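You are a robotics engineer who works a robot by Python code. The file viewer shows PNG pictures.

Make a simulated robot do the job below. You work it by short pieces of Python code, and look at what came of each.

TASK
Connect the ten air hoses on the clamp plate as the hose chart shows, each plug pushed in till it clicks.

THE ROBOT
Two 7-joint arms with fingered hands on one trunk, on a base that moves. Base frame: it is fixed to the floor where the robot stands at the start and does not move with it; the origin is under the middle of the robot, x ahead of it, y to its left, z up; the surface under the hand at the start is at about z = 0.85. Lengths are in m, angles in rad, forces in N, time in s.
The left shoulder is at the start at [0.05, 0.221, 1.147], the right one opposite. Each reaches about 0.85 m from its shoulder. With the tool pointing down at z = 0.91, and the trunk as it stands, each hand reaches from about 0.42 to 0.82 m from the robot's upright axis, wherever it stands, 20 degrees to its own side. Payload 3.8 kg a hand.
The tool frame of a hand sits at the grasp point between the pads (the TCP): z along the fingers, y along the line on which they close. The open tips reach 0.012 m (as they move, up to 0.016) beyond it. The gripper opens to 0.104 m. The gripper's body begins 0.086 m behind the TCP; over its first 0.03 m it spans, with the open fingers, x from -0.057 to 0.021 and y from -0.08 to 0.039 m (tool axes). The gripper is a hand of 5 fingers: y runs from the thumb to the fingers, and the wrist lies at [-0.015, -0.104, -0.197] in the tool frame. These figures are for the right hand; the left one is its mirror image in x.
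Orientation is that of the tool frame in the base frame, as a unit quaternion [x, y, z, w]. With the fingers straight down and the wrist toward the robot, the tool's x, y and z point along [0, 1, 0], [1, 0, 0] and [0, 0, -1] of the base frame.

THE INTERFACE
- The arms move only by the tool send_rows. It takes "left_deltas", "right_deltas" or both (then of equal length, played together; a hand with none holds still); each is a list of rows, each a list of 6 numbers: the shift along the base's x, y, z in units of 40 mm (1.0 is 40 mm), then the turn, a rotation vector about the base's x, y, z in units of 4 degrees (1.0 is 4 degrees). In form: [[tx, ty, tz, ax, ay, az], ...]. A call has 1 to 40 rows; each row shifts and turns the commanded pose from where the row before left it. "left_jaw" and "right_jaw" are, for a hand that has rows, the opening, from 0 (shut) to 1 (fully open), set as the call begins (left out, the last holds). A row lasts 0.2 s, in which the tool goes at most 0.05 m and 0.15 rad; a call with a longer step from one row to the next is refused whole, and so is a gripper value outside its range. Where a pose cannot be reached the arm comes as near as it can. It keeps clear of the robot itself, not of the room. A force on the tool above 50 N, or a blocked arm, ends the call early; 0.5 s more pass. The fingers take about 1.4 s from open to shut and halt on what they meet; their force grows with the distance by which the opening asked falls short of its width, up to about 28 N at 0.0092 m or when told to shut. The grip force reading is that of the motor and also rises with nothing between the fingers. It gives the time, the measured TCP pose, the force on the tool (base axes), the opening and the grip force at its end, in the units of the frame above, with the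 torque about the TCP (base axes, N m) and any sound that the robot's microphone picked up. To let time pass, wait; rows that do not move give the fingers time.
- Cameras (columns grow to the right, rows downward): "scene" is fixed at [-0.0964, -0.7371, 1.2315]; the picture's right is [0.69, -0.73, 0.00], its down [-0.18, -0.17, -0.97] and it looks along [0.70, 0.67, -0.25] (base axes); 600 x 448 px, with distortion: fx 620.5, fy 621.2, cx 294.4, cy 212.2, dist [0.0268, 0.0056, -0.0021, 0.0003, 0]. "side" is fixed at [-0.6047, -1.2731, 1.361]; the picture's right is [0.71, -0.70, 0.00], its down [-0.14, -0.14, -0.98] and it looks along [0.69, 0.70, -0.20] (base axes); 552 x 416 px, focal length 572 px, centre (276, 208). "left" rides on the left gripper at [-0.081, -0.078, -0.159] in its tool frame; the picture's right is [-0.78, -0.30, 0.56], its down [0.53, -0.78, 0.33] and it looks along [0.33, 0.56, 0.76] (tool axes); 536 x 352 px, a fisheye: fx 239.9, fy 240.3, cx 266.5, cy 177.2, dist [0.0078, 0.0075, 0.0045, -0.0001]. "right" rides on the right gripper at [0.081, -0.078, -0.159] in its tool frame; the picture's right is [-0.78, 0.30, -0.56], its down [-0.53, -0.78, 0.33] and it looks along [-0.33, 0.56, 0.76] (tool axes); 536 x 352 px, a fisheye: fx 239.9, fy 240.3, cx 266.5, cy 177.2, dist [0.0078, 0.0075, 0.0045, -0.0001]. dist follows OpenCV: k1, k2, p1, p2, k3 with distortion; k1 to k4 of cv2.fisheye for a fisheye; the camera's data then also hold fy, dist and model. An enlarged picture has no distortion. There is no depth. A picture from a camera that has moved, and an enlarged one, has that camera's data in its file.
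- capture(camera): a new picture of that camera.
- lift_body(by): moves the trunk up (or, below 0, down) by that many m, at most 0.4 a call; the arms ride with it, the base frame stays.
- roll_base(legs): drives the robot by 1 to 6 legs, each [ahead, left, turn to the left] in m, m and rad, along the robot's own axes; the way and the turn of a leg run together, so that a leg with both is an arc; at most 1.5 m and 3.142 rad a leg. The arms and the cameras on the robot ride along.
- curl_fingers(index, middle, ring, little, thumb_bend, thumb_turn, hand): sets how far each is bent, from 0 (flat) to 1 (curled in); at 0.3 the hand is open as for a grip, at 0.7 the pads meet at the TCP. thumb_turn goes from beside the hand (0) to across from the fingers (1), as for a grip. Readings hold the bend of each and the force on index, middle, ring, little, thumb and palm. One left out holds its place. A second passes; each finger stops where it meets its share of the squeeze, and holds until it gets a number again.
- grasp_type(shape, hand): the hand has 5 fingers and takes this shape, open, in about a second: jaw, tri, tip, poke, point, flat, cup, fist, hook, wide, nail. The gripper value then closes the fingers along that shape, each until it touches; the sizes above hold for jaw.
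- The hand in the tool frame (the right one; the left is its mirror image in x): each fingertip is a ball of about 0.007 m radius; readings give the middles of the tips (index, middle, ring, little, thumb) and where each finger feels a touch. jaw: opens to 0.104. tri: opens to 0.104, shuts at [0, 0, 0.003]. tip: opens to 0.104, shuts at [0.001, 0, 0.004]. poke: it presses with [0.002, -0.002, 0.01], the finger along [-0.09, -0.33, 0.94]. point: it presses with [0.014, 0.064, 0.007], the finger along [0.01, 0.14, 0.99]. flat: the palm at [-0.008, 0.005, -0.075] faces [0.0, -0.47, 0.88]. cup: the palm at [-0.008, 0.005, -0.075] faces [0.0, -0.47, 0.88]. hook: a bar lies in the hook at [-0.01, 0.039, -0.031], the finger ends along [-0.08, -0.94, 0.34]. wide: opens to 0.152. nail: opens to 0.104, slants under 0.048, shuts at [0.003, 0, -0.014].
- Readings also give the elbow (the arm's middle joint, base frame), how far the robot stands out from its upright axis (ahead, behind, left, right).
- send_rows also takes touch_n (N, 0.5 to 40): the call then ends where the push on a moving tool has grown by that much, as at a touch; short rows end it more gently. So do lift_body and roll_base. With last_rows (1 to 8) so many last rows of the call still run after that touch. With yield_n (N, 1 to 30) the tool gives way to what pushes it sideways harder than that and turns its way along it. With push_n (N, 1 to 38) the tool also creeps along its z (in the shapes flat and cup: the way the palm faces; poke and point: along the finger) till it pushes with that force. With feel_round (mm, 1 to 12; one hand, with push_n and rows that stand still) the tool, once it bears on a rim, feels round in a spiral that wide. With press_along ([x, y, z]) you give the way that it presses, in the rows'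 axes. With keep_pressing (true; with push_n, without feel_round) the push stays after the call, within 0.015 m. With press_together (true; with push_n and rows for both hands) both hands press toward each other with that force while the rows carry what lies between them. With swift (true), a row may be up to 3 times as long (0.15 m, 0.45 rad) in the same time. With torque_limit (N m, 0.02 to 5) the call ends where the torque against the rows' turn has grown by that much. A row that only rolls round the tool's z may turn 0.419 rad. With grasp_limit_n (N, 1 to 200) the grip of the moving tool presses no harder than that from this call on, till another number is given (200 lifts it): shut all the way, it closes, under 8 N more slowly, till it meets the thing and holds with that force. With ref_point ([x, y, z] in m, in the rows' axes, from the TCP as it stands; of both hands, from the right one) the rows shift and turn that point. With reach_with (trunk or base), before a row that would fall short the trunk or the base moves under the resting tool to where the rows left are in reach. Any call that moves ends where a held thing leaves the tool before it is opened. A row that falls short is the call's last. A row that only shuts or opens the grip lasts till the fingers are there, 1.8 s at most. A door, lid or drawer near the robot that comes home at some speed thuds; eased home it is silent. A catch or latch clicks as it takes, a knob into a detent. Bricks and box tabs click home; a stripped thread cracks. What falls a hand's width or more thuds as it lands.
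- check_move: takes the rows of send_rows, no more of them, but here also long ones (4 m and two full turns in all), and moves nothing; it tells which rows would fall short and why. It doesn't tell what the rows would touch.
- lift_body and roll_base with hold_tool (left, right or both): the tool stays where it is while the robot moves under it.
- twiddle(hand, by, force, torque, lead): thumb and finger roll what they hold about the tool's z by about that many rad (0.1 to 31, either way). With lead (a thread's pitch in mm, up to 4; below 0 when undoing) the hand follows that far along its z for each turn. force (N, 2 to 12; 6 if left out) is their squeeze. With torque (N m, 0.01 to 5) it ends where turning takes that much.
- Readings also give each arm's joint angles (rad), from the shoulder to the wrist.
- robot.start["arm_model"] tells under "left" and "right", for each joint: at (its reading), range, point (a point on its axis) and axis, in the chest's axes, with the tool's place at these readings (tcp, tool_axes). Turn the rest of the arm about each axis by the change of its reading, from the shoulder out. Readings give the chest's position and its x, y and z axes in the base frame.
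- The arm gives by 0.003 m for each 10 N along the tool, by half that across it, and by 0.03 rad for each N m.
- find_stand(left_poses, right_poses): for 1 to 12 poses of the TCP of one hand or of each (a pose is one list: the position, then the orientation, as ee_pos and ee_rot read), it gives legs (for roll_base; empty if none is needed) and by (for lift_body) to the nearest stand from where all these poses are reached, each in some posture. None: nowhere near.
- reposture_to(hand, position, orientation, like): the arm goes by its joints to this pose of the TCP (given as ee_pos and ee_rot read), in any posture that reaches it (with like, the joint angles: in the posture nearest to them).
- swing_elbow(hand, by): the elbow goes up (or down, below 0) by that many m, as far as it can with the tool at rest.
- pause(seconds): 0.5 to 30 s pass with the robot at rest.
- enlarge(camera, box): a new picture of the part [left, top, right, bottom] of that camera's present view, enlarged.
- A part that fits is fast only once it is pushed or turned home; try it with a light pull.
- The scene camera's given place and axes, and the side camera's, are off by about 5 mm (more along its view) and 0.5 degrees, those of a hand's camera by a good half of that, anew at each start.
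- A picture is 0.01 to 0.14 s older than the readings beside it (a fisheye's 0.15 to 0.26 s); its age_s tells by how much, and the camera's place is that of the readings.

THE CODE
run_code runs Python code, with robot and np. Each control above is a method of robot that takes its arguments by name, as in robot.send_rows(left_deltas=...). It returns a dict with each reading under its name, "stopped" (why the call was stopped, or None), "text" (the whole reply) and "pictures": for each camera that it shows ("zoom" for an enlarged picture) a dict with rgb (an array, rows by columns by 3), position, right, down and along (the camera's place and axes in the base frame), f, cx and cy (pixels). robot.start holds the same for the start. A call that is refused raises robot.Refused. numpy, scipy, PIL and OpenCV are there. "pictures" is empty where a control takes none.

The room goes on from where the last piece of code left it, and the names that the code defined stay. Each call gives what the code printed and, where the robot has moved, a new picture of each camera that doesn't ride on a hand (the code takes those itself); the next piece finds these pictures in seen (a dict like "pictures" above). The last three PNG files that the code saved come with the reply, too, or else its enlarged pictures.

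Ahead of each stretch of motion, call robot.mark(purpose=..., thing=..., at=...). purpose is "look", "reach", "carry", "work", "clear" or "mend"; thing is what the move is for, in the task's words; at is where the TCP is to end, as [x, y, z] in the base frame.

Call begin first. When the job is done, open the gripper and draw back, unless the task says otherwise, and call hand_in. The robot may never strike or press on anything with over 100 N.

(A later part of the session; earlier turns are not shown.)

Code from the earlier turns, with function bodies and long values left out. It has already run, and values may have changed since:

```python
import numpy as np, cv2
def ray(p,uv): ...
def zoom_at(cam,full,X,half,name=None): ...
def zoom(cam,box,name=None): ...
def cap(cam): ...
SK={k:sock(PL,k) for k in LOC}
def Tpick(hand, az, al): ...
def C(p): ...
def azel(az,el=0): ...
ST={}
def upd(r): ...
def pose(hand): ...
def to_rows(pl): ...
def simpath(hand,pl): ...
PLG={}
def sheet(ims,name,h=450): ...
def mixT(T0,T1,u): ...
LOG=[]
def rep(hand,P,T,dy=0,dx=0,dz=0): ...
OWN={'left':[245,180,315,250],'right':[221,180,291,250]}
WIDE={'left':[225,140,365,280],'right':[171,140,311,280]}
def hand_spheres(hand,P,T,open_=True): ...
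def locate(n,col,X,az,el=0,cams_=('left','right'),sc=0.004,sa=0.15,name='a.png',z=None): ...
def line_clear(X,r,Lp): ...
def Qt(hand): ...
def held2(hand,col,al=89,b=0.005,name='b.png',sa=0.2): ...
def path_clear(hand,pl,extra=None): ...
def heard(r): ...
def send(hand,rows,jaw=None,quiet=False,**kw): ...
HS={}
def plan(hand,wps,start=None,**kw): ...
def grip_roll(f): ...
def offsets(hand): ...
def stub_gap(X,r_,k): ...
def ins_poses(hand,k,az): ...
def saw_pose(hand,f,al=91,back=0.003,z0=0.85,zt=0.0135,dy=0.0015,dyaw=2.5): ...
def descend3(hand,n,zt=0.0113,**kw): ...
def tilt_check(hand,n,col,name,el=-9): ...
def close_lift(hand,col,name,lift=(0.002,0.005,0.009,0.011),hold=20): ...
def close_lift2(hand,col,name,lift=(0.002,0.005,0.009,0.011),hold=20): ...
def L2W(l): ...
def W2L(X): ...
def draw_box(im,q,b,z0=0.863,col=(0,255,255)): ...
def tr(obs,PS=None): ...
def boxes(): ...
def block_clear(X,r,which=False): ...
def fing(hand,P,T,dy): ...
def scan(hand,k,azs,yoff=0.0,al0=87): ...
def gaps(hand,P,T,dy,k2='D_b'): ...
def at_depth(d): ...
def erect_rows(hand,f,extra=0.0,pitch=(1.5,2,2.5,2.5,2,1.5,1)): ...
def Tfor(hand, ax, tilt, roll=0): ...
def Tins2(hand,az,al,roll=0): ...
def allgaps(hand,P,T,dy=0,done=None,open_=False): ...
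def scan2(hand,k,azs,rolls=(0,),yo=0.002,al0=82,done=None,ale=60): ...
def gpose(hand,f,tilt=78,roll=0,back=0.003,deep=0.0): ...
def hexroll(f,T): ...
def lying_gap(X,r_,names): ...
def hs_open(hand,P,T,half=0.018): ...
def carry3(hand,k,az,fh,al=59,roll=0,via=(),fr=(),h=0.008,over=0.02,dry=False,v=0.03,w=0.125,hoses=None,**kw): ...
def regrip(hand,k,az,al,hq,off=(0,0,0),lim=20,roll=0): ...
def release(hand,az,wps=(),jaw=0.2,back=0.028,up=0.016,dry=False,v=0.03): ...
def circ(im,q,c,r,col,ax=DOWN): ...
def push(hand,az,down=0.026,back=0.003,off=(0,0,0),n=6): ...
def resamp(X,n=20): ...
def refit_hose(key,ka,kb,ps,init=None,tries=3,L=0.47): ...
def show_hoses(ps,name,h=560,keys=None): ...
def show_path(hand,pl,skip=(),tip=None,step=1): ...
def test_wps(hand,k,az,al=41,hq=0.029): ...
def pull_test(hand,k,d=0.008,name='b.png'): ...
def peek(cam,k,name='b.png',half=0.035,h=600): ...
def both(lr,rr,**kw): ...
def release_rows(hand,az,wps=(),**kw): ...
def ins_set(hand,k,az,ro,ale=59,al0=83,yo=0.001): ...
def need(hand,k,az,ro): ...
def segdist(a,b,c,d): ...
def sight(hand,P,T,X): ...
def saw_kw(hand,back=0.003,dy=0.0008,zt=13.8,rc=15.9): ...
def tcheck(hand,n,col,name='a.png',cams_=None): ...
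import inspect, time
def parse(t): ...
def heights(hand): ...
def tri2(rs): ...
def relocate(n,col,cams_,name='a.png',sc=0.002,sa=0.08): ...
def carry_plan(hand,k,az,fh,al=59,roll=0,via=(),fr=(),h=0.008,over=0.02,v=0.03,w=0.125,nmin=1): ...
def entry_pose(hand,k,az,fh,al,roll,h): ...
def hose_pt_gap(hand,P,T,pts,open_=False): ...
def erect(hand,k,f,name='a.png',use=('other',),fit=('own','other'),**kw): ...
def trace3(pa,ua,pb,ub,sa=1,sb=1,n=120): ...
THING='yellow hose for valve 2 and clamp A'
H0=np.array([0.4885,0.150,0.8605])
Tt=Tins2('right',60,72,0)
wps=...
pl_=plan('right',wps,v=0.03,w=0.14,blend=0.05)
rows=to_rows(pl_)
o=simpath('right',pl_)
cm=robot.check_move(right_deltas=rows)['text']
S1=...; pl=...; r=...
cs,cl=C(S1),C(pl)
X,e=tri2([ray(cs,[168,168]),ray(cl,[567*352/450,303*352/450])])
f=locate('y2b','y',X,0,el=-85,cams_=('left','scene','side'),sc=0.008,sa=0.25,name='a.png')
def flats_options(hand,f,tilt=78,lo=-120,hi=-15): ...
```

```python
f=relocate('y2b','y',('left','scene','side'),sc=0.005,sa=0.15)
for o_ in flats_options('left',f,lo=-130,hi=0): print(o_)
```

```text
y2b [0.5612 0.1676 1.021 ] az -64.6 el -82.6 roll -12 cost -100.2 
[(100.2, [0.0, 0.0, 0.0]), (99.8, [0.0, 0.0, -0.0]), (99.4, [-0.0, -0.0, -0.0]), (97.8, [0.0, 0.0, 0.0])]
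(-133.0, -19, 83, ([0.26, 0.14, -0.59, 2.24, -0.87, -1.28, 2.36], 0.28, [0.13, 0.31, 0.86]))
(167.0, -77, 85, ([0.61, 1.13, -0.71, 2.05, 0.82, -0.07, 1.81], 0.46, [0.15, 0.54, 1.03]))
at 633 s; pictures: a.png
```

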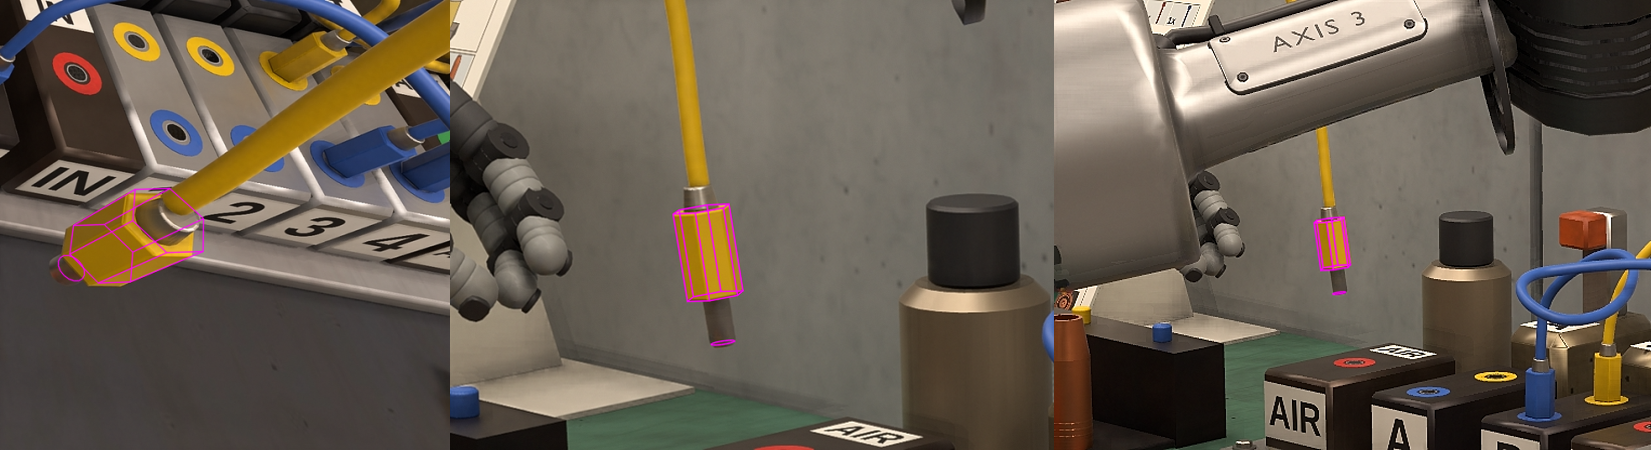

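```python
Pg,Tg=gpose('left',f,78,167); P,T=pose('left'); pre=Pg-0.05*Tg[:,2]
wps=[(Pg-0.085*Tg[:,2]+[0.006,0.0,0.0],mixT(T,Tg,0.8)),(pre,Tg,0.015)]
pl_=plan('left',wps,v=0.03,w=0.12); print(len(pl_[0]),path_clear('left',pl_))
robot.mark(purpose='reach',thing=THING,at=list(map(float,Pg)))
r=send('left',to_rows(pl_),jaw=0.25,grasp_limit_n=200)
S1=cap('scene'); D1=cap('side'); _=cap('right')
f=relocate('y2b','y',('left','scene'),sc=0.005,sa=0.12); P,T=pose('left'); print('in tool',np.round(T.T@(f['c']-P)*1000,1),hexroll(f,T))
sheet([zoom('right',WIDE['right']),zoom('side',[150,60,270,150])],'b.png',450)
```

```text
10 [109, 112, 116, 119, 122, 124, 121, 117, 113, 112]
t=636.7 ee_pos=[0.5484, 0.2221, 1.0293] wrist_force=[0.2, -0.1, -1.2] finger forces=[0.0, 0.0, 0.1, 0.0, 0.0, 0.1] tips [[-9.9, 20.0, 3.4], [7.5, 20.7, 4.3], [-0.5, -21.0, 2.4]] 
y2b [0.5674 0.1738 1.0223] az -35.8 el -83.7 roll 46 cost -61.7 
[(61.7, [0.0, 0.0, 0.0]), (61.3, [-0.0, -0.0, -0.0]), (60.9, [-0.0, -0.0, -0.0]), (60.8, [0.1, -0.0, 0.0])]
in tool [ 2.8  7.1 51.9] 29.328797615965485
at 640 s; pictures: scene, side, a.png, b.png
```

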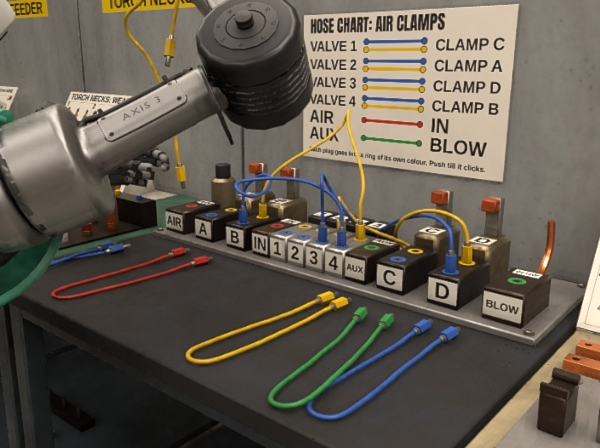

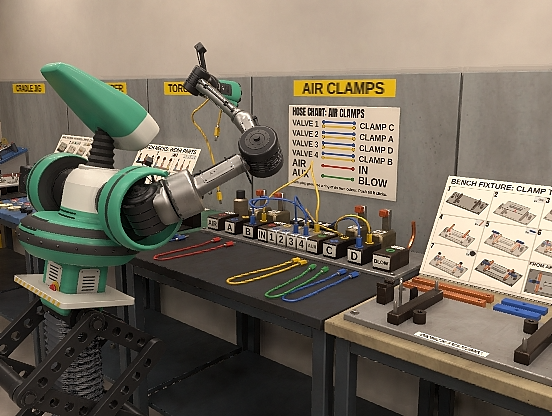

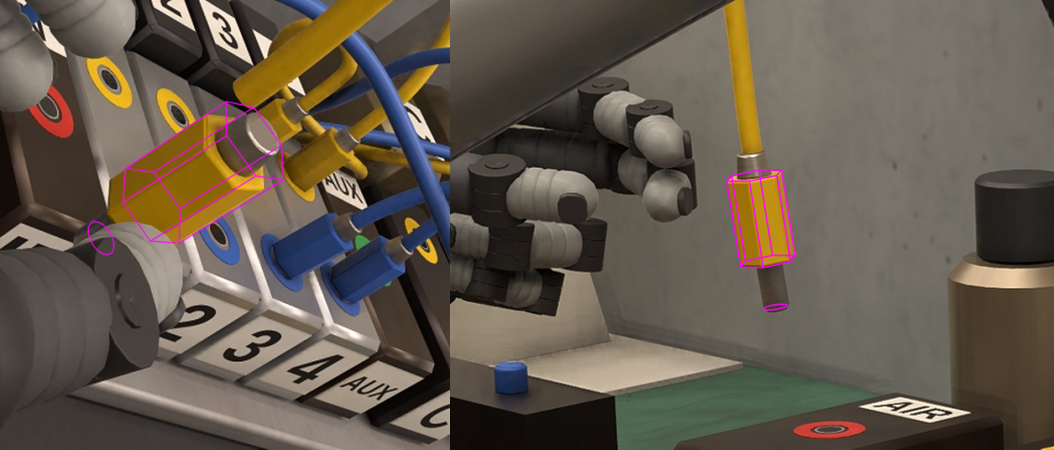

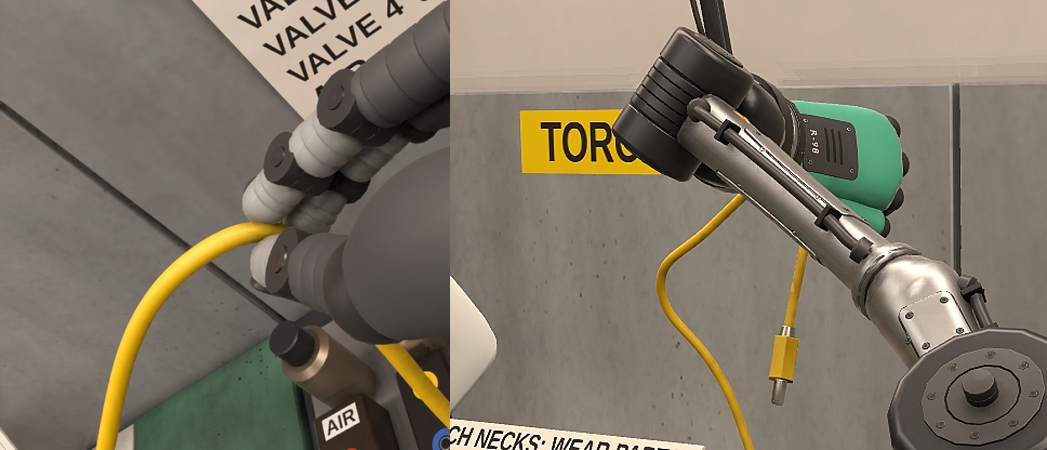

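```python
print(ST['chest position'] if 'chest position' in ST else [k for k in ST if 'chest' in k])
X0=np.array([0.565,0.168,1.022]); cs=C(S1); cl=C(cap('left')); ser=[]
for i in range(9):
    t0=time.time(); a=zoom_at('scene',cs,X0,37); b=zoom_at('left',cl,X0,50); ser.append((a,b,time.time()-t0))
print([round(s_[2],2) for s_ in ser])
sheet([s_[0]['rgb'][100:350,200:400] for s_ in ser],'a.png',200); sheet([s_[1]['rgb'][100:400,120:420] for s_ in ser],'b.png',170)
```

```text
[0.0506, 0.063, 1.1001]
[3.74, 1.19, 1.66, 1.09, 0.99, 1.03, 1.02, 1.01, 0.97]
at 640 s; pictures: a.png, b.png
```

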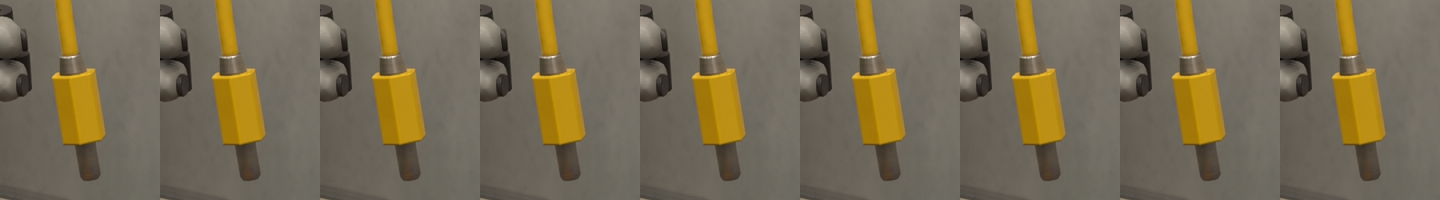

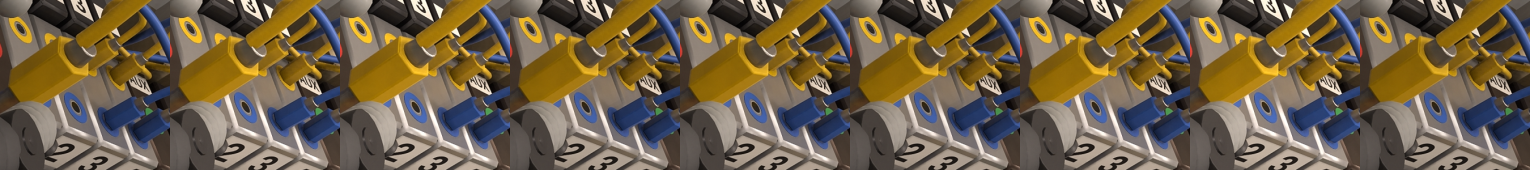

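```python
P,T=pose('left'); cm_=np.array([0.565,0.169,1.022]); Pg=cm_-0.0015*f['ax']-T@Qt('left')
r=send('left',to_rows(plan('left',[(Pg,T)],v=0.014)),jaw=0.28)
r=send('left',[[0]*6]*4,jaw=0.16)
S1=cap('scene'); _=cap('right'); PLG['y2b']['c']=cm_
f=relocate('y2b','y',('left','scene'),sc=0.004,sa=0.1); P,T=pose('left'); print('in tool',np.round(T.T@(f['c']-P)*1000,1),hexroll(f,T),np.degrees(np.arccos(f['ax']@T[:,2])))
```

```text
t=642.0 ee_pos=[0.5651, 0.1718, 1.0244] wrist_force=[0.7, 0.1, -0.4] finger forces=[0.1, 0.1, 0.1, 0.1, 0.0, 0.0] tips [[-9.2, 21.3, 3.4], [8.5, 21.2, 4.5], [-0.9, -22.4, 3.4]] 
t=643.4 ee_pos=[0.5649, 0.1721, 1.0243] wrist_force=[0.0, -0.5, -0.2] finger forces=[0.1, 0.0, 0.0, 0.0, 0.1, 0.1] tips [[-9.3, 15.7, 3.3], [7.5, 15.9, 3.9], [-0.4, -16.2, 2.6]] 
y2b [0.567  0.1777 1.0141] az -53.3 el -82.9 roll 45 cost -37.9 
[(37.9, [0.0, 0.0, 0.0]), (37.7, [-0.0, -0.0, 0.0]), (37.2, [-0.0, 0.0, -0.0]), (13.1, [0.4, 0.3, -0.0])]
in tool [10.7  3.1 -4.1] 27.898503853650745 78.61143878772006
at 644 s; pictures: scene, side, a.png
```

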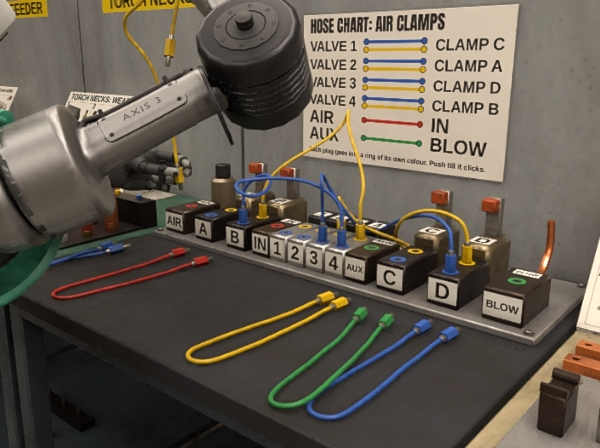

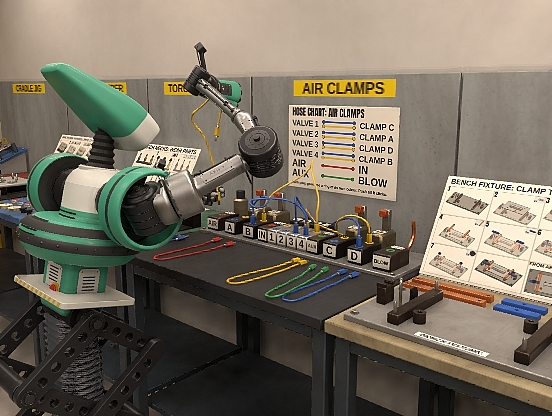

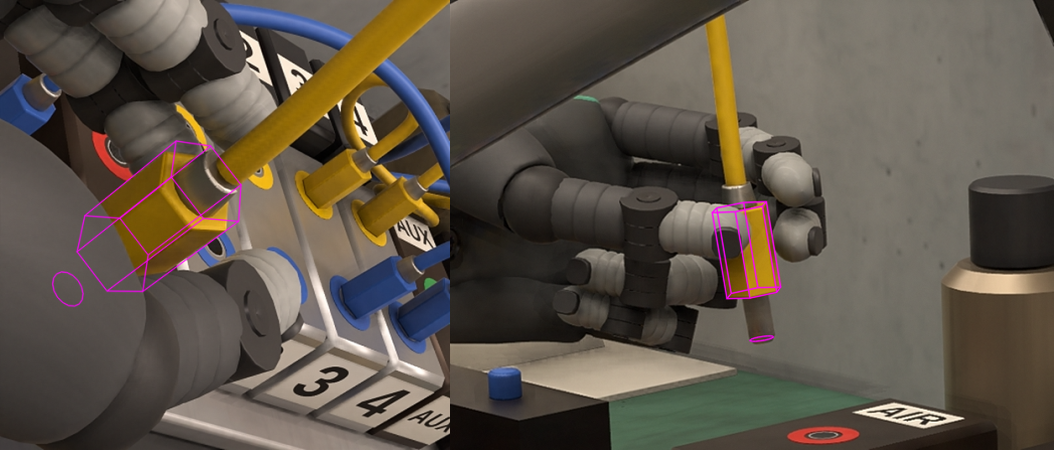

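```python
for i in range(3):
    r=upd(robot.pause(seconds=0.5)); _=cap('side')
    f=relocate('y2b','y',('left','scene'),sc=0.004,sa=0.08); P,T=pose('left'); print(r['t'],'in tool',np.round(T.T@(f['c']-P)*1000,1),round(hexroll(f,T)))
```

```text
y2b [0.5664 0.1772 1.0152] az -52.6 el -81.2 roll 48 cost -56.7 
[(56.7, [0.0, 0.0, 0.0]), (56.7, [-0.4, 0.4, -0.9]), (56.3, [-0.5, 0.4, 0.3]), (54.7, [-0.5, 0.4, 0.3])]
644.9 in tool [ 9.5  2.3 -3.8] -29
y2b [0.5666 0.1773 1.0157] az -51.6 el -82.4 roll -13 cost -56.6 
[(56.6, [0.0, 0.0, 0.0]), (55.8, [0.0, 0.0, 0.0]), (55.3, [0.0, -0.0, 0.0]), (51.1, [-0.0, -0.3, 0.1])]
645.5 in tool [ 9.1  2.6 -3.9] -30
y2b [0.5665 0.177  1.0155] az -47.5 el -83.1 roll 47 cost -57.0 
[(57.0, [0.0, 0.0, 0.0]), (56.4, [-0.0, -0.0, -0.0]), (55.9, [0.0, 0.0, 0.0]), (55.6, [0.3, -0.7, -0.0])]
646.0 in tool [ 9.2  2.4 -3.6] -30
at 646 s; pictures: scene, side, a.png
```

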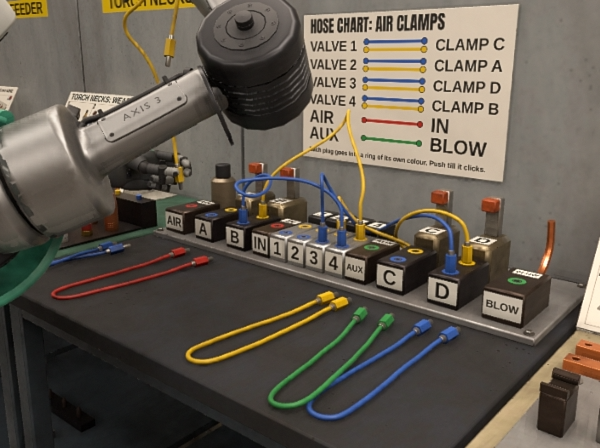

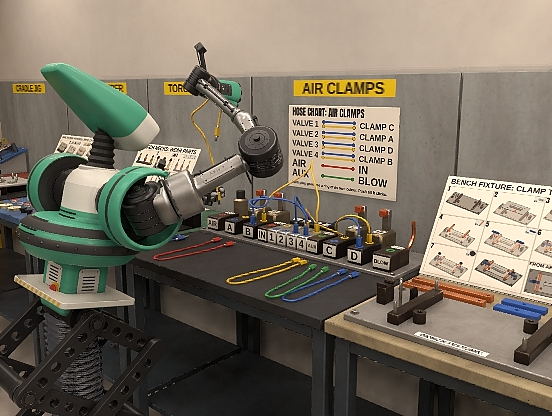

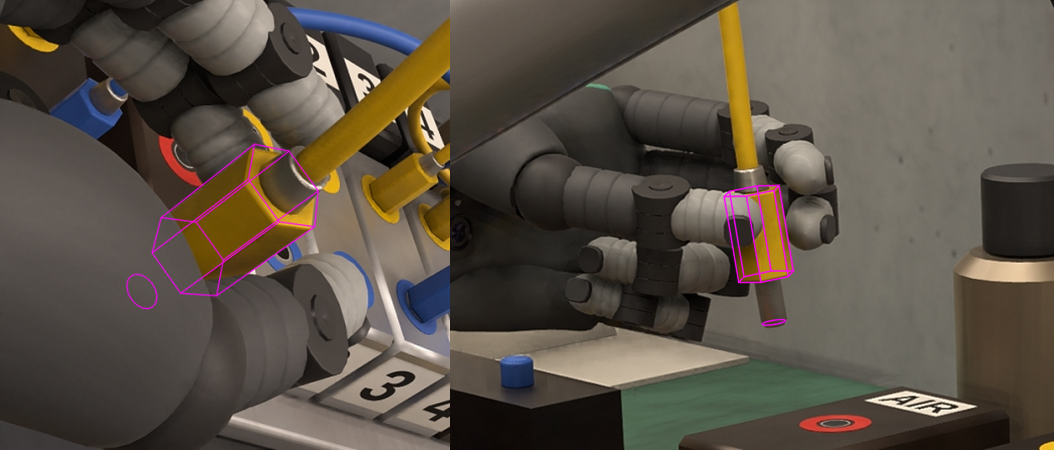

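```python
d=T@(T.T@(f['c']-P)-np.array([0.002,-0.0003,0.0037]))
r=send('left',[[*map(float,d/3/0.04),0,0,0]]*3); _=cap('side')
f=relocate('y2b','y',('left','scene'),sc=0.003,sa=0.08); P,T=pose('left'); e_=T.T@(f['c']-P); print('in tool',np.round(e_*1000,1),round(hexroll(f,T)))
if abs(e_[0]-0.0015)<0.002 and abs(e_[2]-0.0037)<0.002:
    r=send('left',[[0]*6]*3,jaw=0,grasp_limit_n=19); print(offsets('left')); _=cap('side')
    fl=held2('left','y',al=78,b=0.0015,name='b.png',sa=0.1); print(grip_roll(fl))
```

```text
t=647.1 ee_pos=[0.5663, 0.1813, 1.0167] wrist_force=[0.1, -0.9, -0.4] finger forces=[0.0, 0.1, 0.0, 0.0, 0.0, 0.1] tips [[-9.3, 15.7, 3.3], [7.5, 15.9, 3.9], [-0.4, -16.2, 2.6]] 
y2b [0.568  0.177  1.0158] az -33.6 el -83.3 roll -15 cost -54.9 
[(54.9, [0.0, 0.0, 0.0]), (54.5, [0.0, -0.0, 0.0]), (54.3, [0.0, -0.0, 0.0]), (15.9, [0.2, -0.3, -0.0])]
in tool [0.5 0.6 4.7] 29
t=651.1 ee_pos=[0.5665, 0.1813, 1.0171] wrist_force=[0.1, 0.8, 0.0] finger forces=[10.8, 8.5, 0.0, 0.0, 18.2, 0.0] tips [[-7.9, 12.8, 5.5], [8.3, 10.8, 4.3], [-0.5, -10.0, 3.0]] 
[-1.6, 6.6, 1.0]
held: centre [1.  0.  9.8] tilt 69.1 side 0.6 alts [(25.0, [0.0, 0.0, 0.0]), (24.9, [-2.2, 0.9, -1.8]), (24.8, [-2.2, 0.9, -1.7]), (24.7, [-2.1, 0.7, -2.1])]
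-14.354998281590303
at 651 s; pictures: scene, side, a.png, b.png
```

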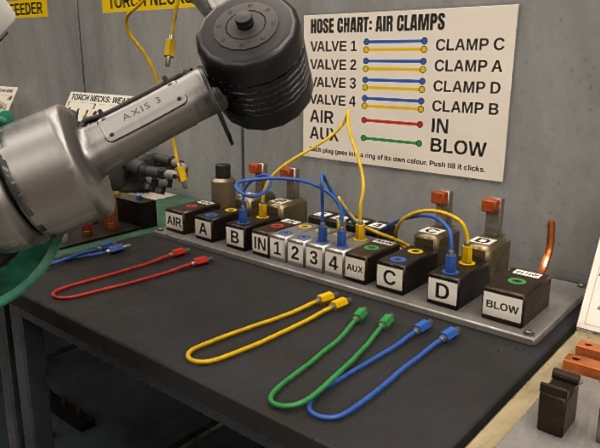

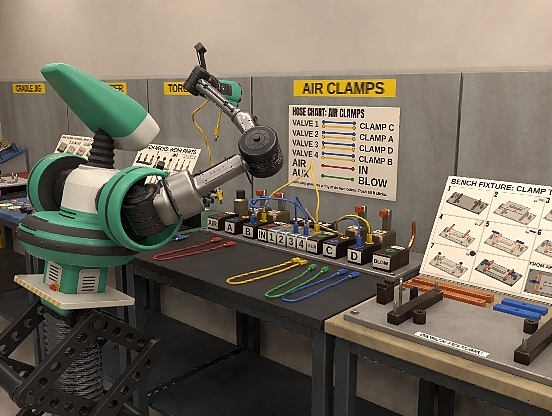

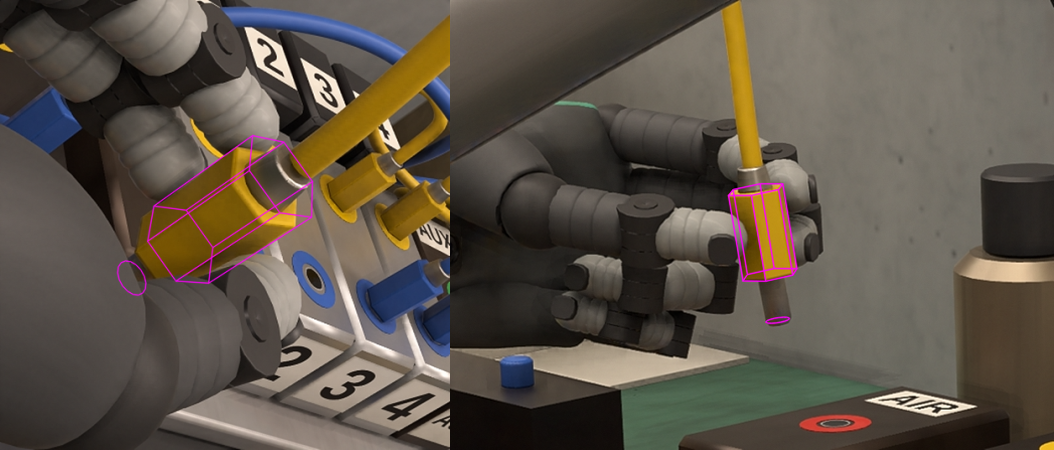

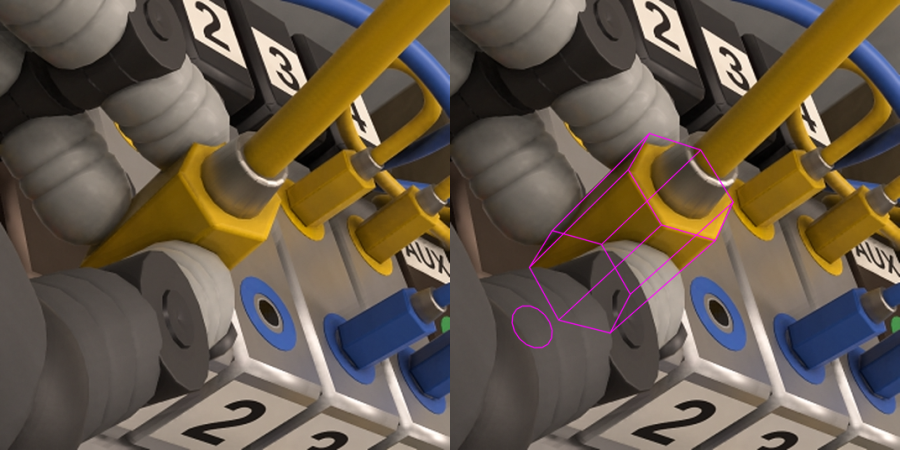

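```python
S1=cap('scene'); _=cap('right'); P,T=pose('left'); PLG['y2b']={'c':P+T@fl['ct'],'ax':T@fl['at']}
f=relocate('y2b','y',('left','scene'),sc=0.003,sa=0.1); e_=T.T@(f['c']-P); print('in tool',np.round(e_*1000,1),round(hexroll(f,T)),np.round(T.T@f['ax'],2))
```

```text
y2b [0.5682 0.1723 1.0171] az -70.3 el -74.2 roll 6 cost -58.5 
[(58.5, [0.0, 0.0, 0.0]), (58.4, [0.1, -0.1, 0.0]), (58.0, [0.0, -0.0, 0.0]), (57.4, [-0.0, -0.0, 0.0])]
in tool [-0.8 -0.5  9.1] -12 [0.94 0.   0.35]
at 651 s; pictures: a.png
```

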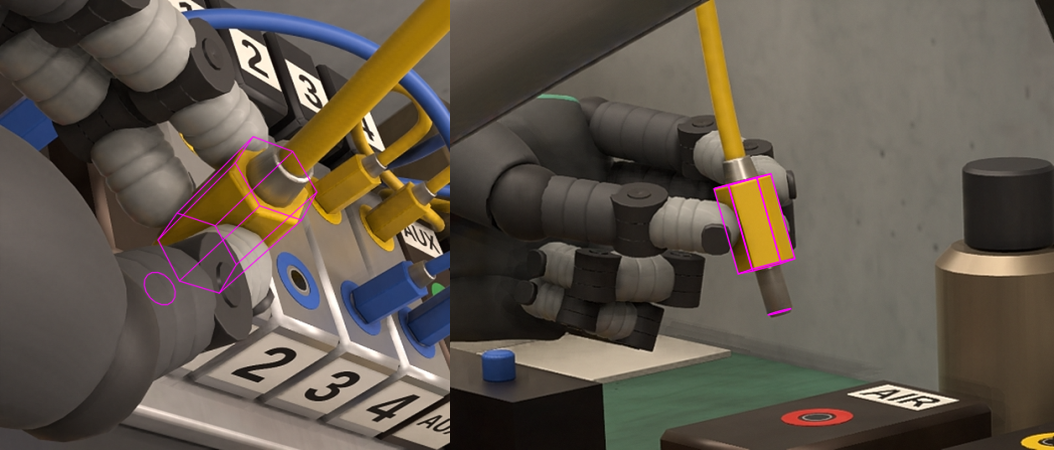

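```python
robot.mark(purpose='mend',thing=THING,at=list(map(float,P)))
d=T@np.array([-0.0015,0,0.004])
r=send('left',[[0]*6,[*map(float,d/2/0.04),0,0,0],[*map(float,d/2/0.04),0,0,0]],jaw=0.17)
PLG['y2b']['ax']=azel(-45,-83)
for i in range(3):
    if i: r=upd(robot.pause(seconds=0.5))
    _=cap('side'); f=relocate('y2b','y',('left','scene'),sc=0.003,sa=0.08); P,T=pose('left'); print(r['t'],'in tool',np.round(T.T@(f['c']-P)*1000,1),round(hexroll(f,T)))
```

```text
t=653.0 ee_pos=[0.5676, 0.1759, 1.0181] wrist_force=[0.6, 0.2, 0.0] finger forces=[0.0, 0.0, 0.0, 0.0, 0.0, 0.1] tips [[-9.1, 15.6, 3.8], [8.0, 14.9, 4.4], [0.5, -17.0, 3.0]] 
y2b [0.5687 0.1752 1.0127] az -50.0 el -82.9 roll 44 cost -76.5 
[(76.5, [0.0, 0.0, 0.0]), (76.1, [0.1, 0.0, 0.0]), (75.5, [0.0, -0.0, -0.0]), (16.6, [0.2, 0.1, -0.1])]
653.0 in tool [5.3 0.7 1.4] 27
y2b [0.5682 0.1756 1.0153] az -52.0 el -82.0 roll 47 cost -86.8 
[(86.8, [0.0, 0.0, 0.0]), (86.6, [0.0, 0.1, -0.0]), (86.5, [0.0, 0.0, -0.0]), (65.7, [0.1, 0.2, 0.0])]
654.5 in tool [2.4 0.5 0.8] -30
y2b [0.5684 0.1747 1.0152] az -49.2 el -83.0 roll -13 cost -85.2 
[(85.2, [0.0, 0.0, 0.0]), (84.5, [-0.0, -0.0, 0.0]), (83.8, [0.1, -0.1, -0.0]), (83.2, [0.0, -0.1, -0.0])]
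655.0 in tool [2.5 0.5 1.7] 30
at 655 s; pictures: scene, side, a.png
```

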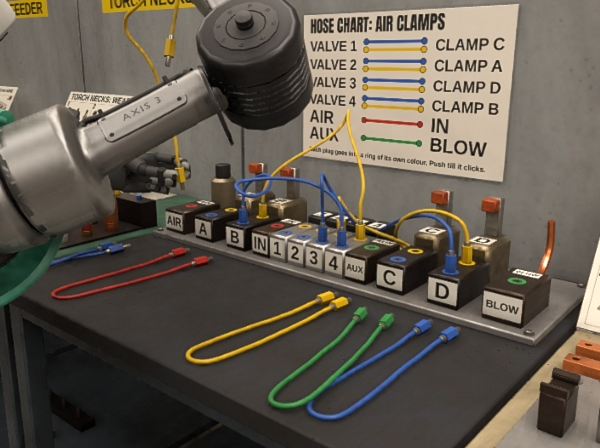

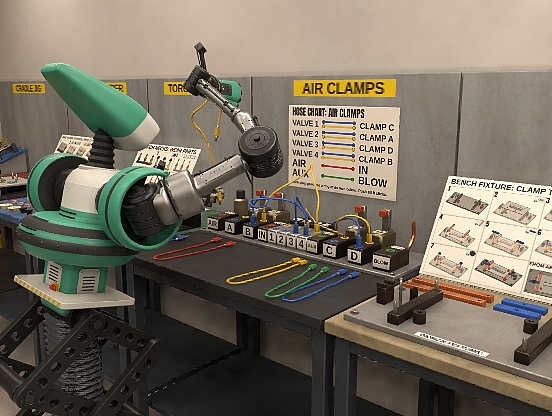

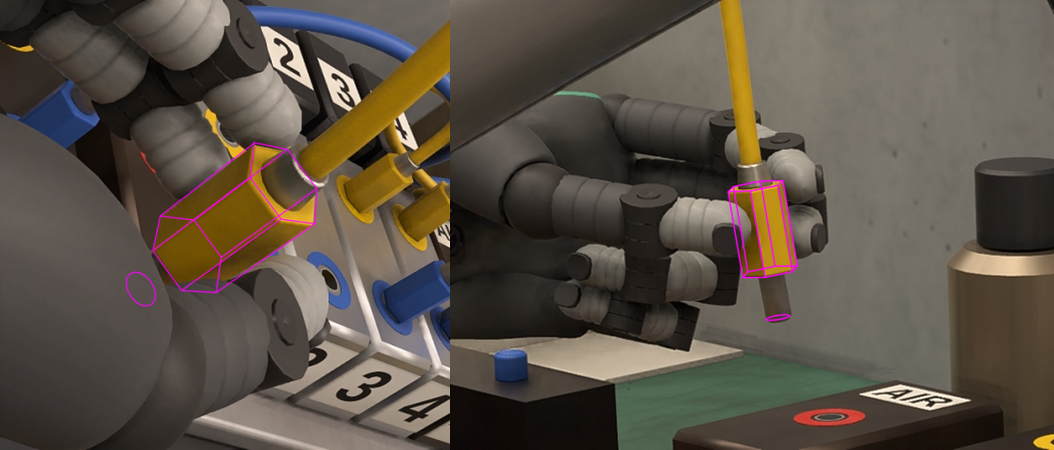

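```python
d=T@np.array([0.0003,0,-0.0013])
r=send('left',[[*map(float,d/0.04),0,0,0],[0]*6,[0]*6],jaw=0,grasp_limit_n=19); print(offsets('left')); _=cap('side')
fl=held2('left','y',al=78,b=0.002,name='b.png',sa=0.1); print(grip_roll(fl))
K='2_y'; DEST=SK[K].copy()
for az in(-25,-35,-45,-55):
    for al,roll in((57,0),(57,6),(50,3)):
        Pe,Te=entry_pose('left',K,az,fl,al,roll,-0.003); T2=Tins2('left',az,al-12,roll); P2=SK[K]+[0,0,0.022]-T2@Qt('left'); Xs,rs=hand_spheres('left',Pe,Te,open_=False)
        print(az,al,roll,allgaps('left',Pe,Te,0.0),[int(1000*line_clear(Xs,rs,HS[k_])) for k_ in('4Bb','4By','3Db','3Dy')],'| erected',allgaps('left',P2,T2,0.0))
```

```text
t=656.1 ee_pos=[0.5655, 0.178, 1.0193] wrist_force=[0.3, -0.4, 0.1] finger forces=[8.9, 8.7, 0.0, 0.1, 17.9, 0.1] tips [[-9.3, 11.2, 4.9], [8.5, 12.1, 4.0], [0.1, -12.4, 2.7]] 
[-1.2, -0.2, -0.1]
held: centre [4.6 1.4 4.2] tilt 78.7 side -0.5 alts [(33.7, [0.0, 0.0, 0.0]), (33.7, [0.1, -0.1, -0.1]), (33.7, [0.1, -0.1, -0.1]), (33.5, [0.1, -0.0, -0.0])]
-25.17860434878109
-25 57 0 [ 7  5  9 13] [-8, 52, 13, 12] | erected [ 8 12 16 21]
-25 57 6 [ 9  6  6 11] [0, 49, 10, 10] | erected [10 13 16 17]
-25 50 3 [ 6 11  6  9] [-13, 48, 5, 8] | erected [10 15 15 19]
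-35 57 0 [ 6  5  9 14] [-32, 54, 14, 13] | erected [ 8 12 17 24]
-35 57 6 [ 8  6  7 13] [-22, 52, 15, 12] | erected [10 13 17 25]
-35 50 3 [ 5 11  5 11] [-17, 51, 13, 10] | erected [10 15 17 24]
-45 57 0 [ 6  5 10 15] [-36, 55, 16, 14] | erected [ 8 12 19 26]
-45 57 6 [ 8  6  8 14] [-38, 54, 17, 13] | erected [10 13 19 27]
-45 50 3 [ 5 11  6 13] [-35, 53, 15, 12] | erected [10 15 19 27]
-55 57 0 [ 6  5 11 16] [-27, 55, 18, 14] | erected [ 7 12 22 28]
-55 57 6 [ 8  6 10 16] [-27, 55, 18, 14] | erected [ 8 13 22 29]
-55 50 3 [ 5 11  7 14] [-39, 54, 18, 12] | erected [ 9 15 22 29]
at 656 s; pictures: scene, side, b.png
```

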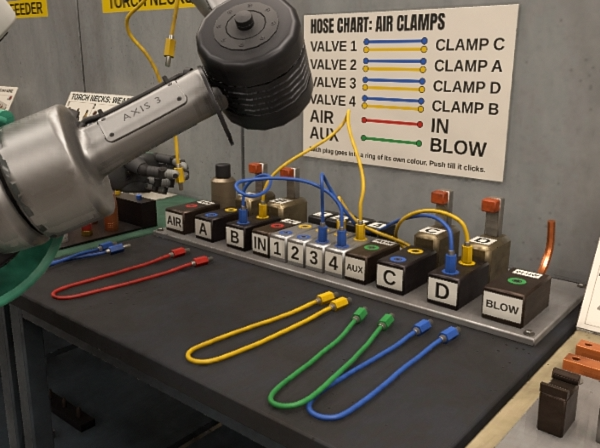

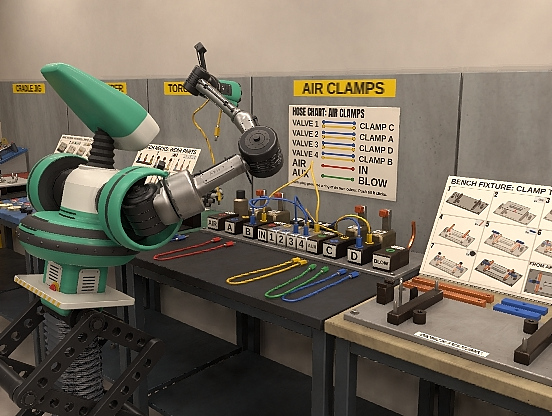

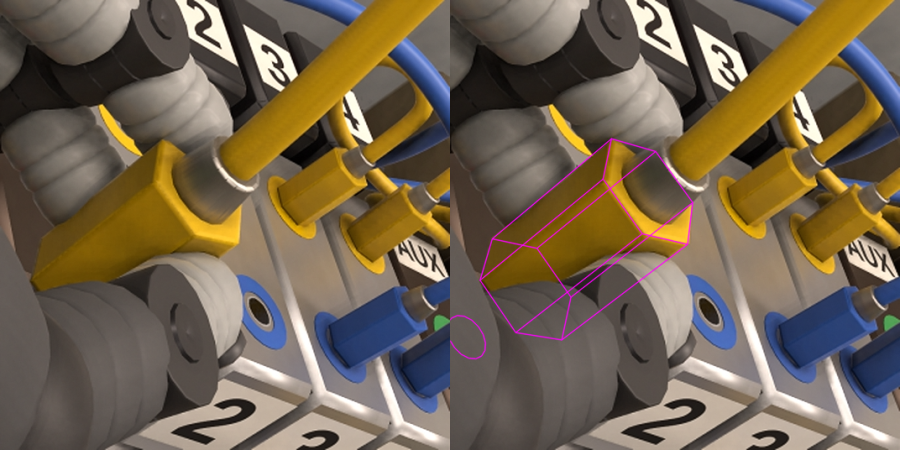

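```python
for az in(-55,-62,-70,-78):
    for al,roll in((56,6),(52,6),(52,10)):
        Pe,Te=entry_pose('left',K,az,fl,al,roll,-0.003); T2=Tins2('left',az,al-11,roll); P2=SK[K]+[0,0,0.022]-T2@Qt('left'); Xs,rs=hand_spheres('left',Pe,Te,open_=False)
        B_=resamp(HS['4Bb'],20); g=[int(1000*(np.linalg.norm(Xs-b,axis=1)-rs).min()) for b in B_]
        print(az,al,roll,allgaps('left',Pe,Te,0.0),[int(1000*line_clear(Xs,rs,HS[k_])) for k_ in('4By','3Db')],'| er',allgaps('left',P2,T2,0.0),g,rep('left',Pe,Te)[1])
print(len(Xs)); print(np.round((Xs[27:]-Pe)@Te*1000).astype(int).tolist(),np.round(rs[27:]*1000).astype(int).tolist())
```

```text
-55 56 6 [ 8  7 10 16] [55, 18] | er [ 8 13 22 29] [60, 53, 44, 29, 13, -4, -8, -10, -5, -9, -26, -17, -4, 9, 22, 33, 50, 63, 69, 72] 0.62
-55 52 6 [ 7 10  8 15] [54, 17] | er [ 9 14 22 29] [65, 56, 46, 31, 12, -6, -17, -18, -11, -13, -33, -27, -14, 0, 16, 26, 44, 59, 67, 70] 0.32
-55 52 10 [ 8 10  8 15] [53, 15] | er [ 9 13 22 29] [67, 59, 49, 35, 17, 0, -13, -18, -15, -20, -34, -18, -8, 3, 17, 26, 44, 58, 65, 68] 0.07
-62 56 6 [ 8  7 12 18] [54, 16] | er [ 7 13 23 31] [52, 43, 33, 19, 5, -9, -2, 2, 12, 10, -7, -8, 3, 17, 28, 41, 57, 67, 71, 74] 0.68
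-62 52 6 [ 7 10 10 17] [55, 15] | er [ 7 14 23 30] [58, 47, 36, 20, 2, -14, -12, -4, 5, 5, -14, -19, -7, 8, 22, 34, 52, 64, 70, 72] 0.26
-62 52 10 [ 8 10 10 17] [55, 13] | er [ 8 13 23 31] [60, 50, 40, 25, 8, -7, -9, -6, 1, 0, -19, -17, -4, 9, 22, 34, 51, 64, 69, 71] 0.66
-70 56 6 [ 7  7 14 20] [48, 14] | er [ 5 13 25 32] [42, 30, 19, 6, -3, -4, 6, 18, 31, 33, 15, 8, 16, 29, 37, 50, 65, 71, 74, 76] 0.69
-70 52 6 [ 7 10 13 19] [49, 13] | er [ 6 14 25 32] [49, 35, 23, 7, -7, -11, -1, 11, 25, 27, 8, 0, 6, 20, 30, 43, 60, 69, 72, 75] 0.47
-70 52 10 [ 8 10 13 17] [52, 11] | er [ 6 13 25 31] [50, 38, 27, 12, -1, -12, -1, 9, 21, 22, 3, -2, 7, 20, 30, 43, 59, 68, 72, 74] 0.17
-78 56 6 [ 7  7 17 18] [41, 12] | er [ 4 12 26 30] [33, 19, 3, -7, -6, 4, 19, 35, 51, 56, 39, 28, 32, 41, 46, 58, 70, 74, 77, 77] 0.0
Traceback (most recent call last):
  File "code380", line 5, in <module>
    print(az,al,roll,allgaps('left',Pe,Te,0.0),[int(1000*line_clear(Xs,rs,HS[k_])) for k_ in('4By','3Db')],'| er',allgaps('left',P2,T2,0.0),g,rep('left',Pe,Te)[1])
                                                                                                                                              ~~~~~~~~~~~~~~~~~^^^
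TypeError: 'NoneType' object is not subscriptable
at 656 s; pictures: none, as the robot has not moved
```

```python
AZ=-72
plL=carry_plan('left',K,AZ,fl,al=56,roll=6,via=[(0.62,0.15,1.10),(0.715,0.045,1.11),(0.745,-0.005,1.03)],fr=[0.4,0.9,1],h=0.008,over=0.018,v=0.025)
for p_,t_ in plL[0]:
    Xs,rs=hand_spheres('left',p_,t_,open_=False); print(np.round(p_,3),allgaps('left',p_,t_,0.0),[int(1000*line_clear(Xs,rs,HS[k_])) for k_ in('4Bb','4By','3Db')])
TR=Tins2('right',48,58,0); PR=np.array([0.585,-0.115,1.17]); n_=len(plL[0])
plR=plan('right',[(np.array([0.555,-0.01,1.32]),mixT(pose('right')[1],TR,0.4)),(PR,TR)],v=0.025,nmin=n_); print(n_,len(plR[0]))
lr,rr=to_rows(plL),to_rows(plR); n=max(len(lr),len(rr)); lr+= [[0]*6]*(n-len(lr)); rr+=[[0]*6]*(n-len(rr))
print([round(float(np.linalg.norm(a[0]-b[0])),2) for a,b in zip(plL[0],plR[0])])
print(robot.check_move(left_deltas=lr,right_deltas=rr)['text'][:400])
```

```text
[0.569 0.176 1.025] [114  98 117 108] [105, 156, 236]
[0.579 0.171 1.039] [124 104 118 107] [101, 152, 228]
[0.592 0.165 1.058] [139 118 123 109] [97, 148, 220]
[0.605 0.158 1.078] [155 134 131 116] [96, 146, 213]
[0.619 0.149 1.093] [164 147 136 122] [95, 143, 205]
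[0.634 0.134 1.101] [157 155 135 119] [88, 135, 191]
[0.65  0.117 1.103] [146 152 129 113] [78, 121, 173]
[0.667 0.099 1.105] [135 140 128 110] [72, 108, 156]
[0.683 0.08  1.107] [128 130 130 112] [73, 95, 139]
[0.699 0.062 1.108] [124 120 135 118] [71, 84, 124]
[0.713 0.046 1.104] [120 111 137 120] [67, 71, 108]
[0.723 0.032 1.09 ] [111 100 128 111] [55, 56, 89]
[0.73 0.02 1.07] [101  86 114  98] [40, 41, 67]
[0.737 0.008 1.05 ] [ 94  73 101  85] [33, 29, 47]
[ 0.743 -0.004  1.03 ] [88 67 85 70] [22, 22, 27]
[ 0.744 -0.014  1.008] [69 66 61 47] [1, 23, 7]
[ 0.743 -0.022  0.985] [47 46 38 26] [-20, 31, -4]
[ 0.742 -0.027  0.966] [29 30 22 16] [-31, 39, 5]
[ 0.742 -0.029  0.955] [19 22 16 15] [-21, 44, 5]
[ 0.742 -0.029  0.951] [16 18 15 15] [-21, 45, 6]
20 20
[0.32, 0.31, 0.3, 0.28, 0.27, 0.27, 0.27, 0.26, 0.25, 0.25, 0.24, 0.25, 0.25, 0.26, 0.27, 0.27, 0.28, 0.28, 0.28, 0.28]
left hand would fall short: row 10, 15 (row 10: joint 3, 5 at its end (1 is at the shoulder); short by 0.012 m and 0.052 rad; another posture of the arm reaches the last pose; with reach_with the robot looks for a place from which the rows are in reach)
left fingertips at the last pose, as now bent (base frame): [[0.756, -0.033, 0.957], [0.755, -0.023, 0.942], [0.715, 0.03, 0.964], [0.713, 0.04, 0
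at 656 s; pictures: scene, side
```

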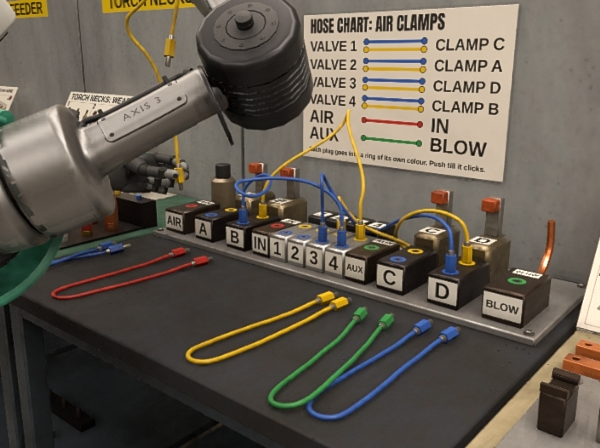

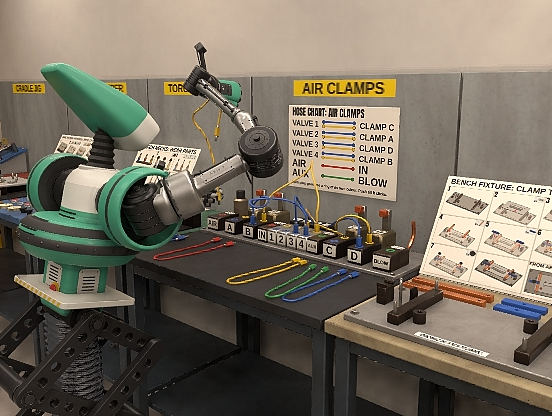

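```python
print(ST['left_joint angles'],ST['left_elbow'],ST['right_joint angles'],ST['right_elbow'],ST['chest position'],ST['chest axes'],ST.get('trunk travel left (down, up)'))
o=simpath('left',plL)
for x in o[::2]+[o[-1]]: print(np.round(x[0],2),round(x[1],4),np.round(x[-1][3],2))
Pe,Te=plL[0][-1]
for dz in(0,0.05):
    for i in range(3): print(dz,rep('left',Pe,Te,dz=dz,dx=-0.4*dz))
for i in range(len(LOG)-14,len(LOG)):
    d=parse(LOG[i]); print(d['t'],d.get('left_joint angles'),d.get('chest position'))
```

```text
[1.44, 1.354, -1.44, 2.164, 2.442, 0.143, 0.463] [0.1728, 0.5625, 1.0672] [2.244, 0.599, -1.141, 1.887, 1.068, -1.346, 2.375] [0.3132, -0.3014, 1.2166] [0.0499, 0.0618, 1.0988] [[0.9784, 0.0028, -0.2066], [-0.0028, 1.0, -0.0001], [0.2066, 0.0007, 0.9784]] [-0.175, 0.281]
[ 1.56  1.35 -1.54  2.16  2.57  0.15  0.36] 0.0 [0.18 0.56 1.07]
[ 2.28  1.22 -2.17  2.12  2.86  0.19  0.24] 0.0001 [0.2  0.55 1.14]
[ 2.67  0.95 -2.49  2.03  2.86  0.2   0.48] 0.0 [0.22 0.51 1.22]
[ 2.72  0.67 -2.56  1.9   2.86  0.2   0.66] 0.0 [0.25 0.45 1.27]
[ 2.69  0.45 -2.57  1.72  2.86  0.15  0.77] 0.001 [0.27 0.4  1.29]
[ 2.63  0.28 -2.57  1.53  2.86  0.07  0.84] 0.002 [0.29 0.35 1.29]
[ 2.53  0.18 -2.57  1.42  2.86  0.09  0.85] 0.0026 [0.32 0.32 1.27]
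[ 2.42  0.1  -2.57  1.33  2.86  0.13  0.84] 0.0032 [0.34 0.3  1.25]
[ 2.32  0.05 -2.57  1.29  2.86  0.2   0.83] 0.0037 [0.35 0.28 1.22]
[ 2.25  0.03 -2.57  1.27  2.86  0.25  0.81] 0.0038 [0.36 0.28 1.2 ]
[ 2.25  0.03 -2.57  1.27  2.86  0.25  0.81] 0.0038 [0.36 0.28 1.2 ]
0 ([1.6, 0.34, -1.47, 1.31, -2.58, 0.61, -1.11], 0.28, [0.37, 0.35, 1.04])
0 ([2.28, -0.0, -2.57, 1.31, 0.11, -0.3, -2.67], 0.0, [0.36, 0.27, 1.21])
0 ([1.63, 0.34, -1.5, 1.31, -2.58, 0.6, -1.07], 0.28, [0.37, 0.35, 1.05])
0.05 ([1.13, 0.08, -0.77, 1.14, 0.38, -0.66, 1.39], 0.48, [0.31, 0.29, 0.98])
0.05 ([1.49, 0.26, -1.42, 1.14, -2.64, 0.5, -1.17], 0.22, [0.35, 0.33, 1.06])
0.05 None
612.5 [1.136, 1.403, -1.028, 2.117, 0.962, -0.738, 1.674] [0.0301, 0.0618, 1.1521]
615.5 [1.138, 1.403, -1.028, 2.117, 0.965, -0.74, 1.674] [0.0303, 0.0619, 1.1518]
616.8 [1.138, 1.403, -1.028, 2.117, 0.965, -0.74, 1.674] [0.0301, 0.062, 1.1518]
617.7 [1.138, 1.403, -1.028, 2.117, 0.963, -0.74, 1.674] [0.0297, 0.0618, 1.1518]
619.1 [1.138, 1.403, -1.028, 2.117, 0.963, -0.74, 1.674] [0.03, 0.0621, 1.1518]
620.4 [1.138, 1.403, -1.028, 2.117, 0.965, -0.74, 1.674] [0.0302, 0.062, 1.1518]
626.8 [1.138, 1.405, -1.026, 2.119, 0.965, -0.742, 1.674] [0.0301, 0.0622, 1.152]
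636.7 [1.009, 1.501, -0.984, 2.194, 1.323, 0.066, 1.595] [0.0506, 0.063, 1.1001]
642.0 [1.52, 1.347, -1.508, 2.175, 2.529, 0.159, 0.394] [0.0501, 0.0618, 1.0987]
643.4 [1.518, 1.347, -1.508, 2.175, 2.529, 0.159, 0.394] [0.0499, 0.0618, 1.0988]
647.1 [1.405, 1.361, -1.405, 2.162, 2.402, 0.131, 0.497] [0.0499, 0.0619, 1.0988]
651.1 [1.407, 1.361, -1.407, 2.162, 2.403, 0.133, 0.497] [0.0499, 0.0618, 1.0988]
653.0 [1.45, 1.351, -1.449, 2.164, 2.45, 0.145, 0.454] [0.0499, 0.0618, 1.0988]
656.1 [1.44, 1.354, -1.44, 2.164, 2.442, 0.143, 0.463] [0.0499, 0.0618, 1.0988]
at 656 s; pictures: none, as the robot has not moved
```

```python
import copy
def simfrom(hand,pl,q0,dz=0,dx=0,dy=0):
    sv=(ST[hand+'_joint angles'],ST['chest position'])
    try:
        ST[hand+'_joint angles']=list(q0); ST['chest position']=list(np.array(sv[1])+[dx,dy,dz]); return simpath(hand,pl)
    finally: ST[hand+'_joint angles'],ST['chest position']=sv
sub=(plL[0][6:],)+tuple(plL[1:]) if len(plL)>1 else None
print(type(plL),len(plL),[type(x) for x in plL])
for dz,dx in((0,0),(0.053,-0.02)):
    o=simfrom('left',(plL[0][6:],plL[1]),[1.2,0.7,-0.8,1.7,0.6,-0.8,1.7],dz=dz,dx=dx)
    for x in o[::3]+[o[-1]]: print(dz,np.round(x[0],2),round(x[1],4),np.round(x[-1][3],2))
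```

```text
<class 'tuple'> 2 [<class 'list'>, <class 'tuple'>]
0 [ 1.25  0.78 -0.74  1.9   0.92 -0.82  1.64] 0.0 [0.29 0.47 1.  ]
0 [ 1.44  0.53 -0.86  1.64  0.82 -0.94  1.59] 0.0 [0.34 0.41 1.02]
0 [ 1.47  0.38 -0.95  1.46  0.71 -0.91  1.59] 0.0 [0.36 0.37 1.02]
0 [ 1.41  0.28 -1.01  1.35  0.59 -0.82  1.63] 0.0 [0.36 0.34 1.  ]
0 [ 1.33  0.25 -1.05  1.31  0.48 -0.74  1.68] 0.0002 [0.35 0.33 0.98]
0 [ 1.32  0.25 -1.05  1.31  0.47 -0.73  1.69] 0.0 [0.35 0.33 0.98]
0.053 [ 1.17  0.77 -0.78  1.83  0.87 -0.7   1.61] 0.0001 [0.26 0.47 1.03]
0.053 [ 1.36  0.52 -0.89  1.58  0.77 -0.83  1.56] 0.0 [0.32 0.41 1.05]
0.053 [ 1.39  0.35 -0.96  1.37  0.67 -0.79  1.55] 0.0 [0.34 0.36 1.05]
0.053 [ 1.34  0.23 -1.02  1.21  0.55 -0.69  1.58] 0.0 [0.34 0.33 1.04]
0.053 [ 1.27  0.18 -1.04  1.14  0.45 -0.6   1.63] 0.0002 [0.33 0.31 1.02]
0.053 [ 1.27  0.18 -1.04  1.14  0.44 -0.59  1.63] 0.0 [0.33 0.31 1.01]
at 656 s; pictures: none, as the robot has not moved
```

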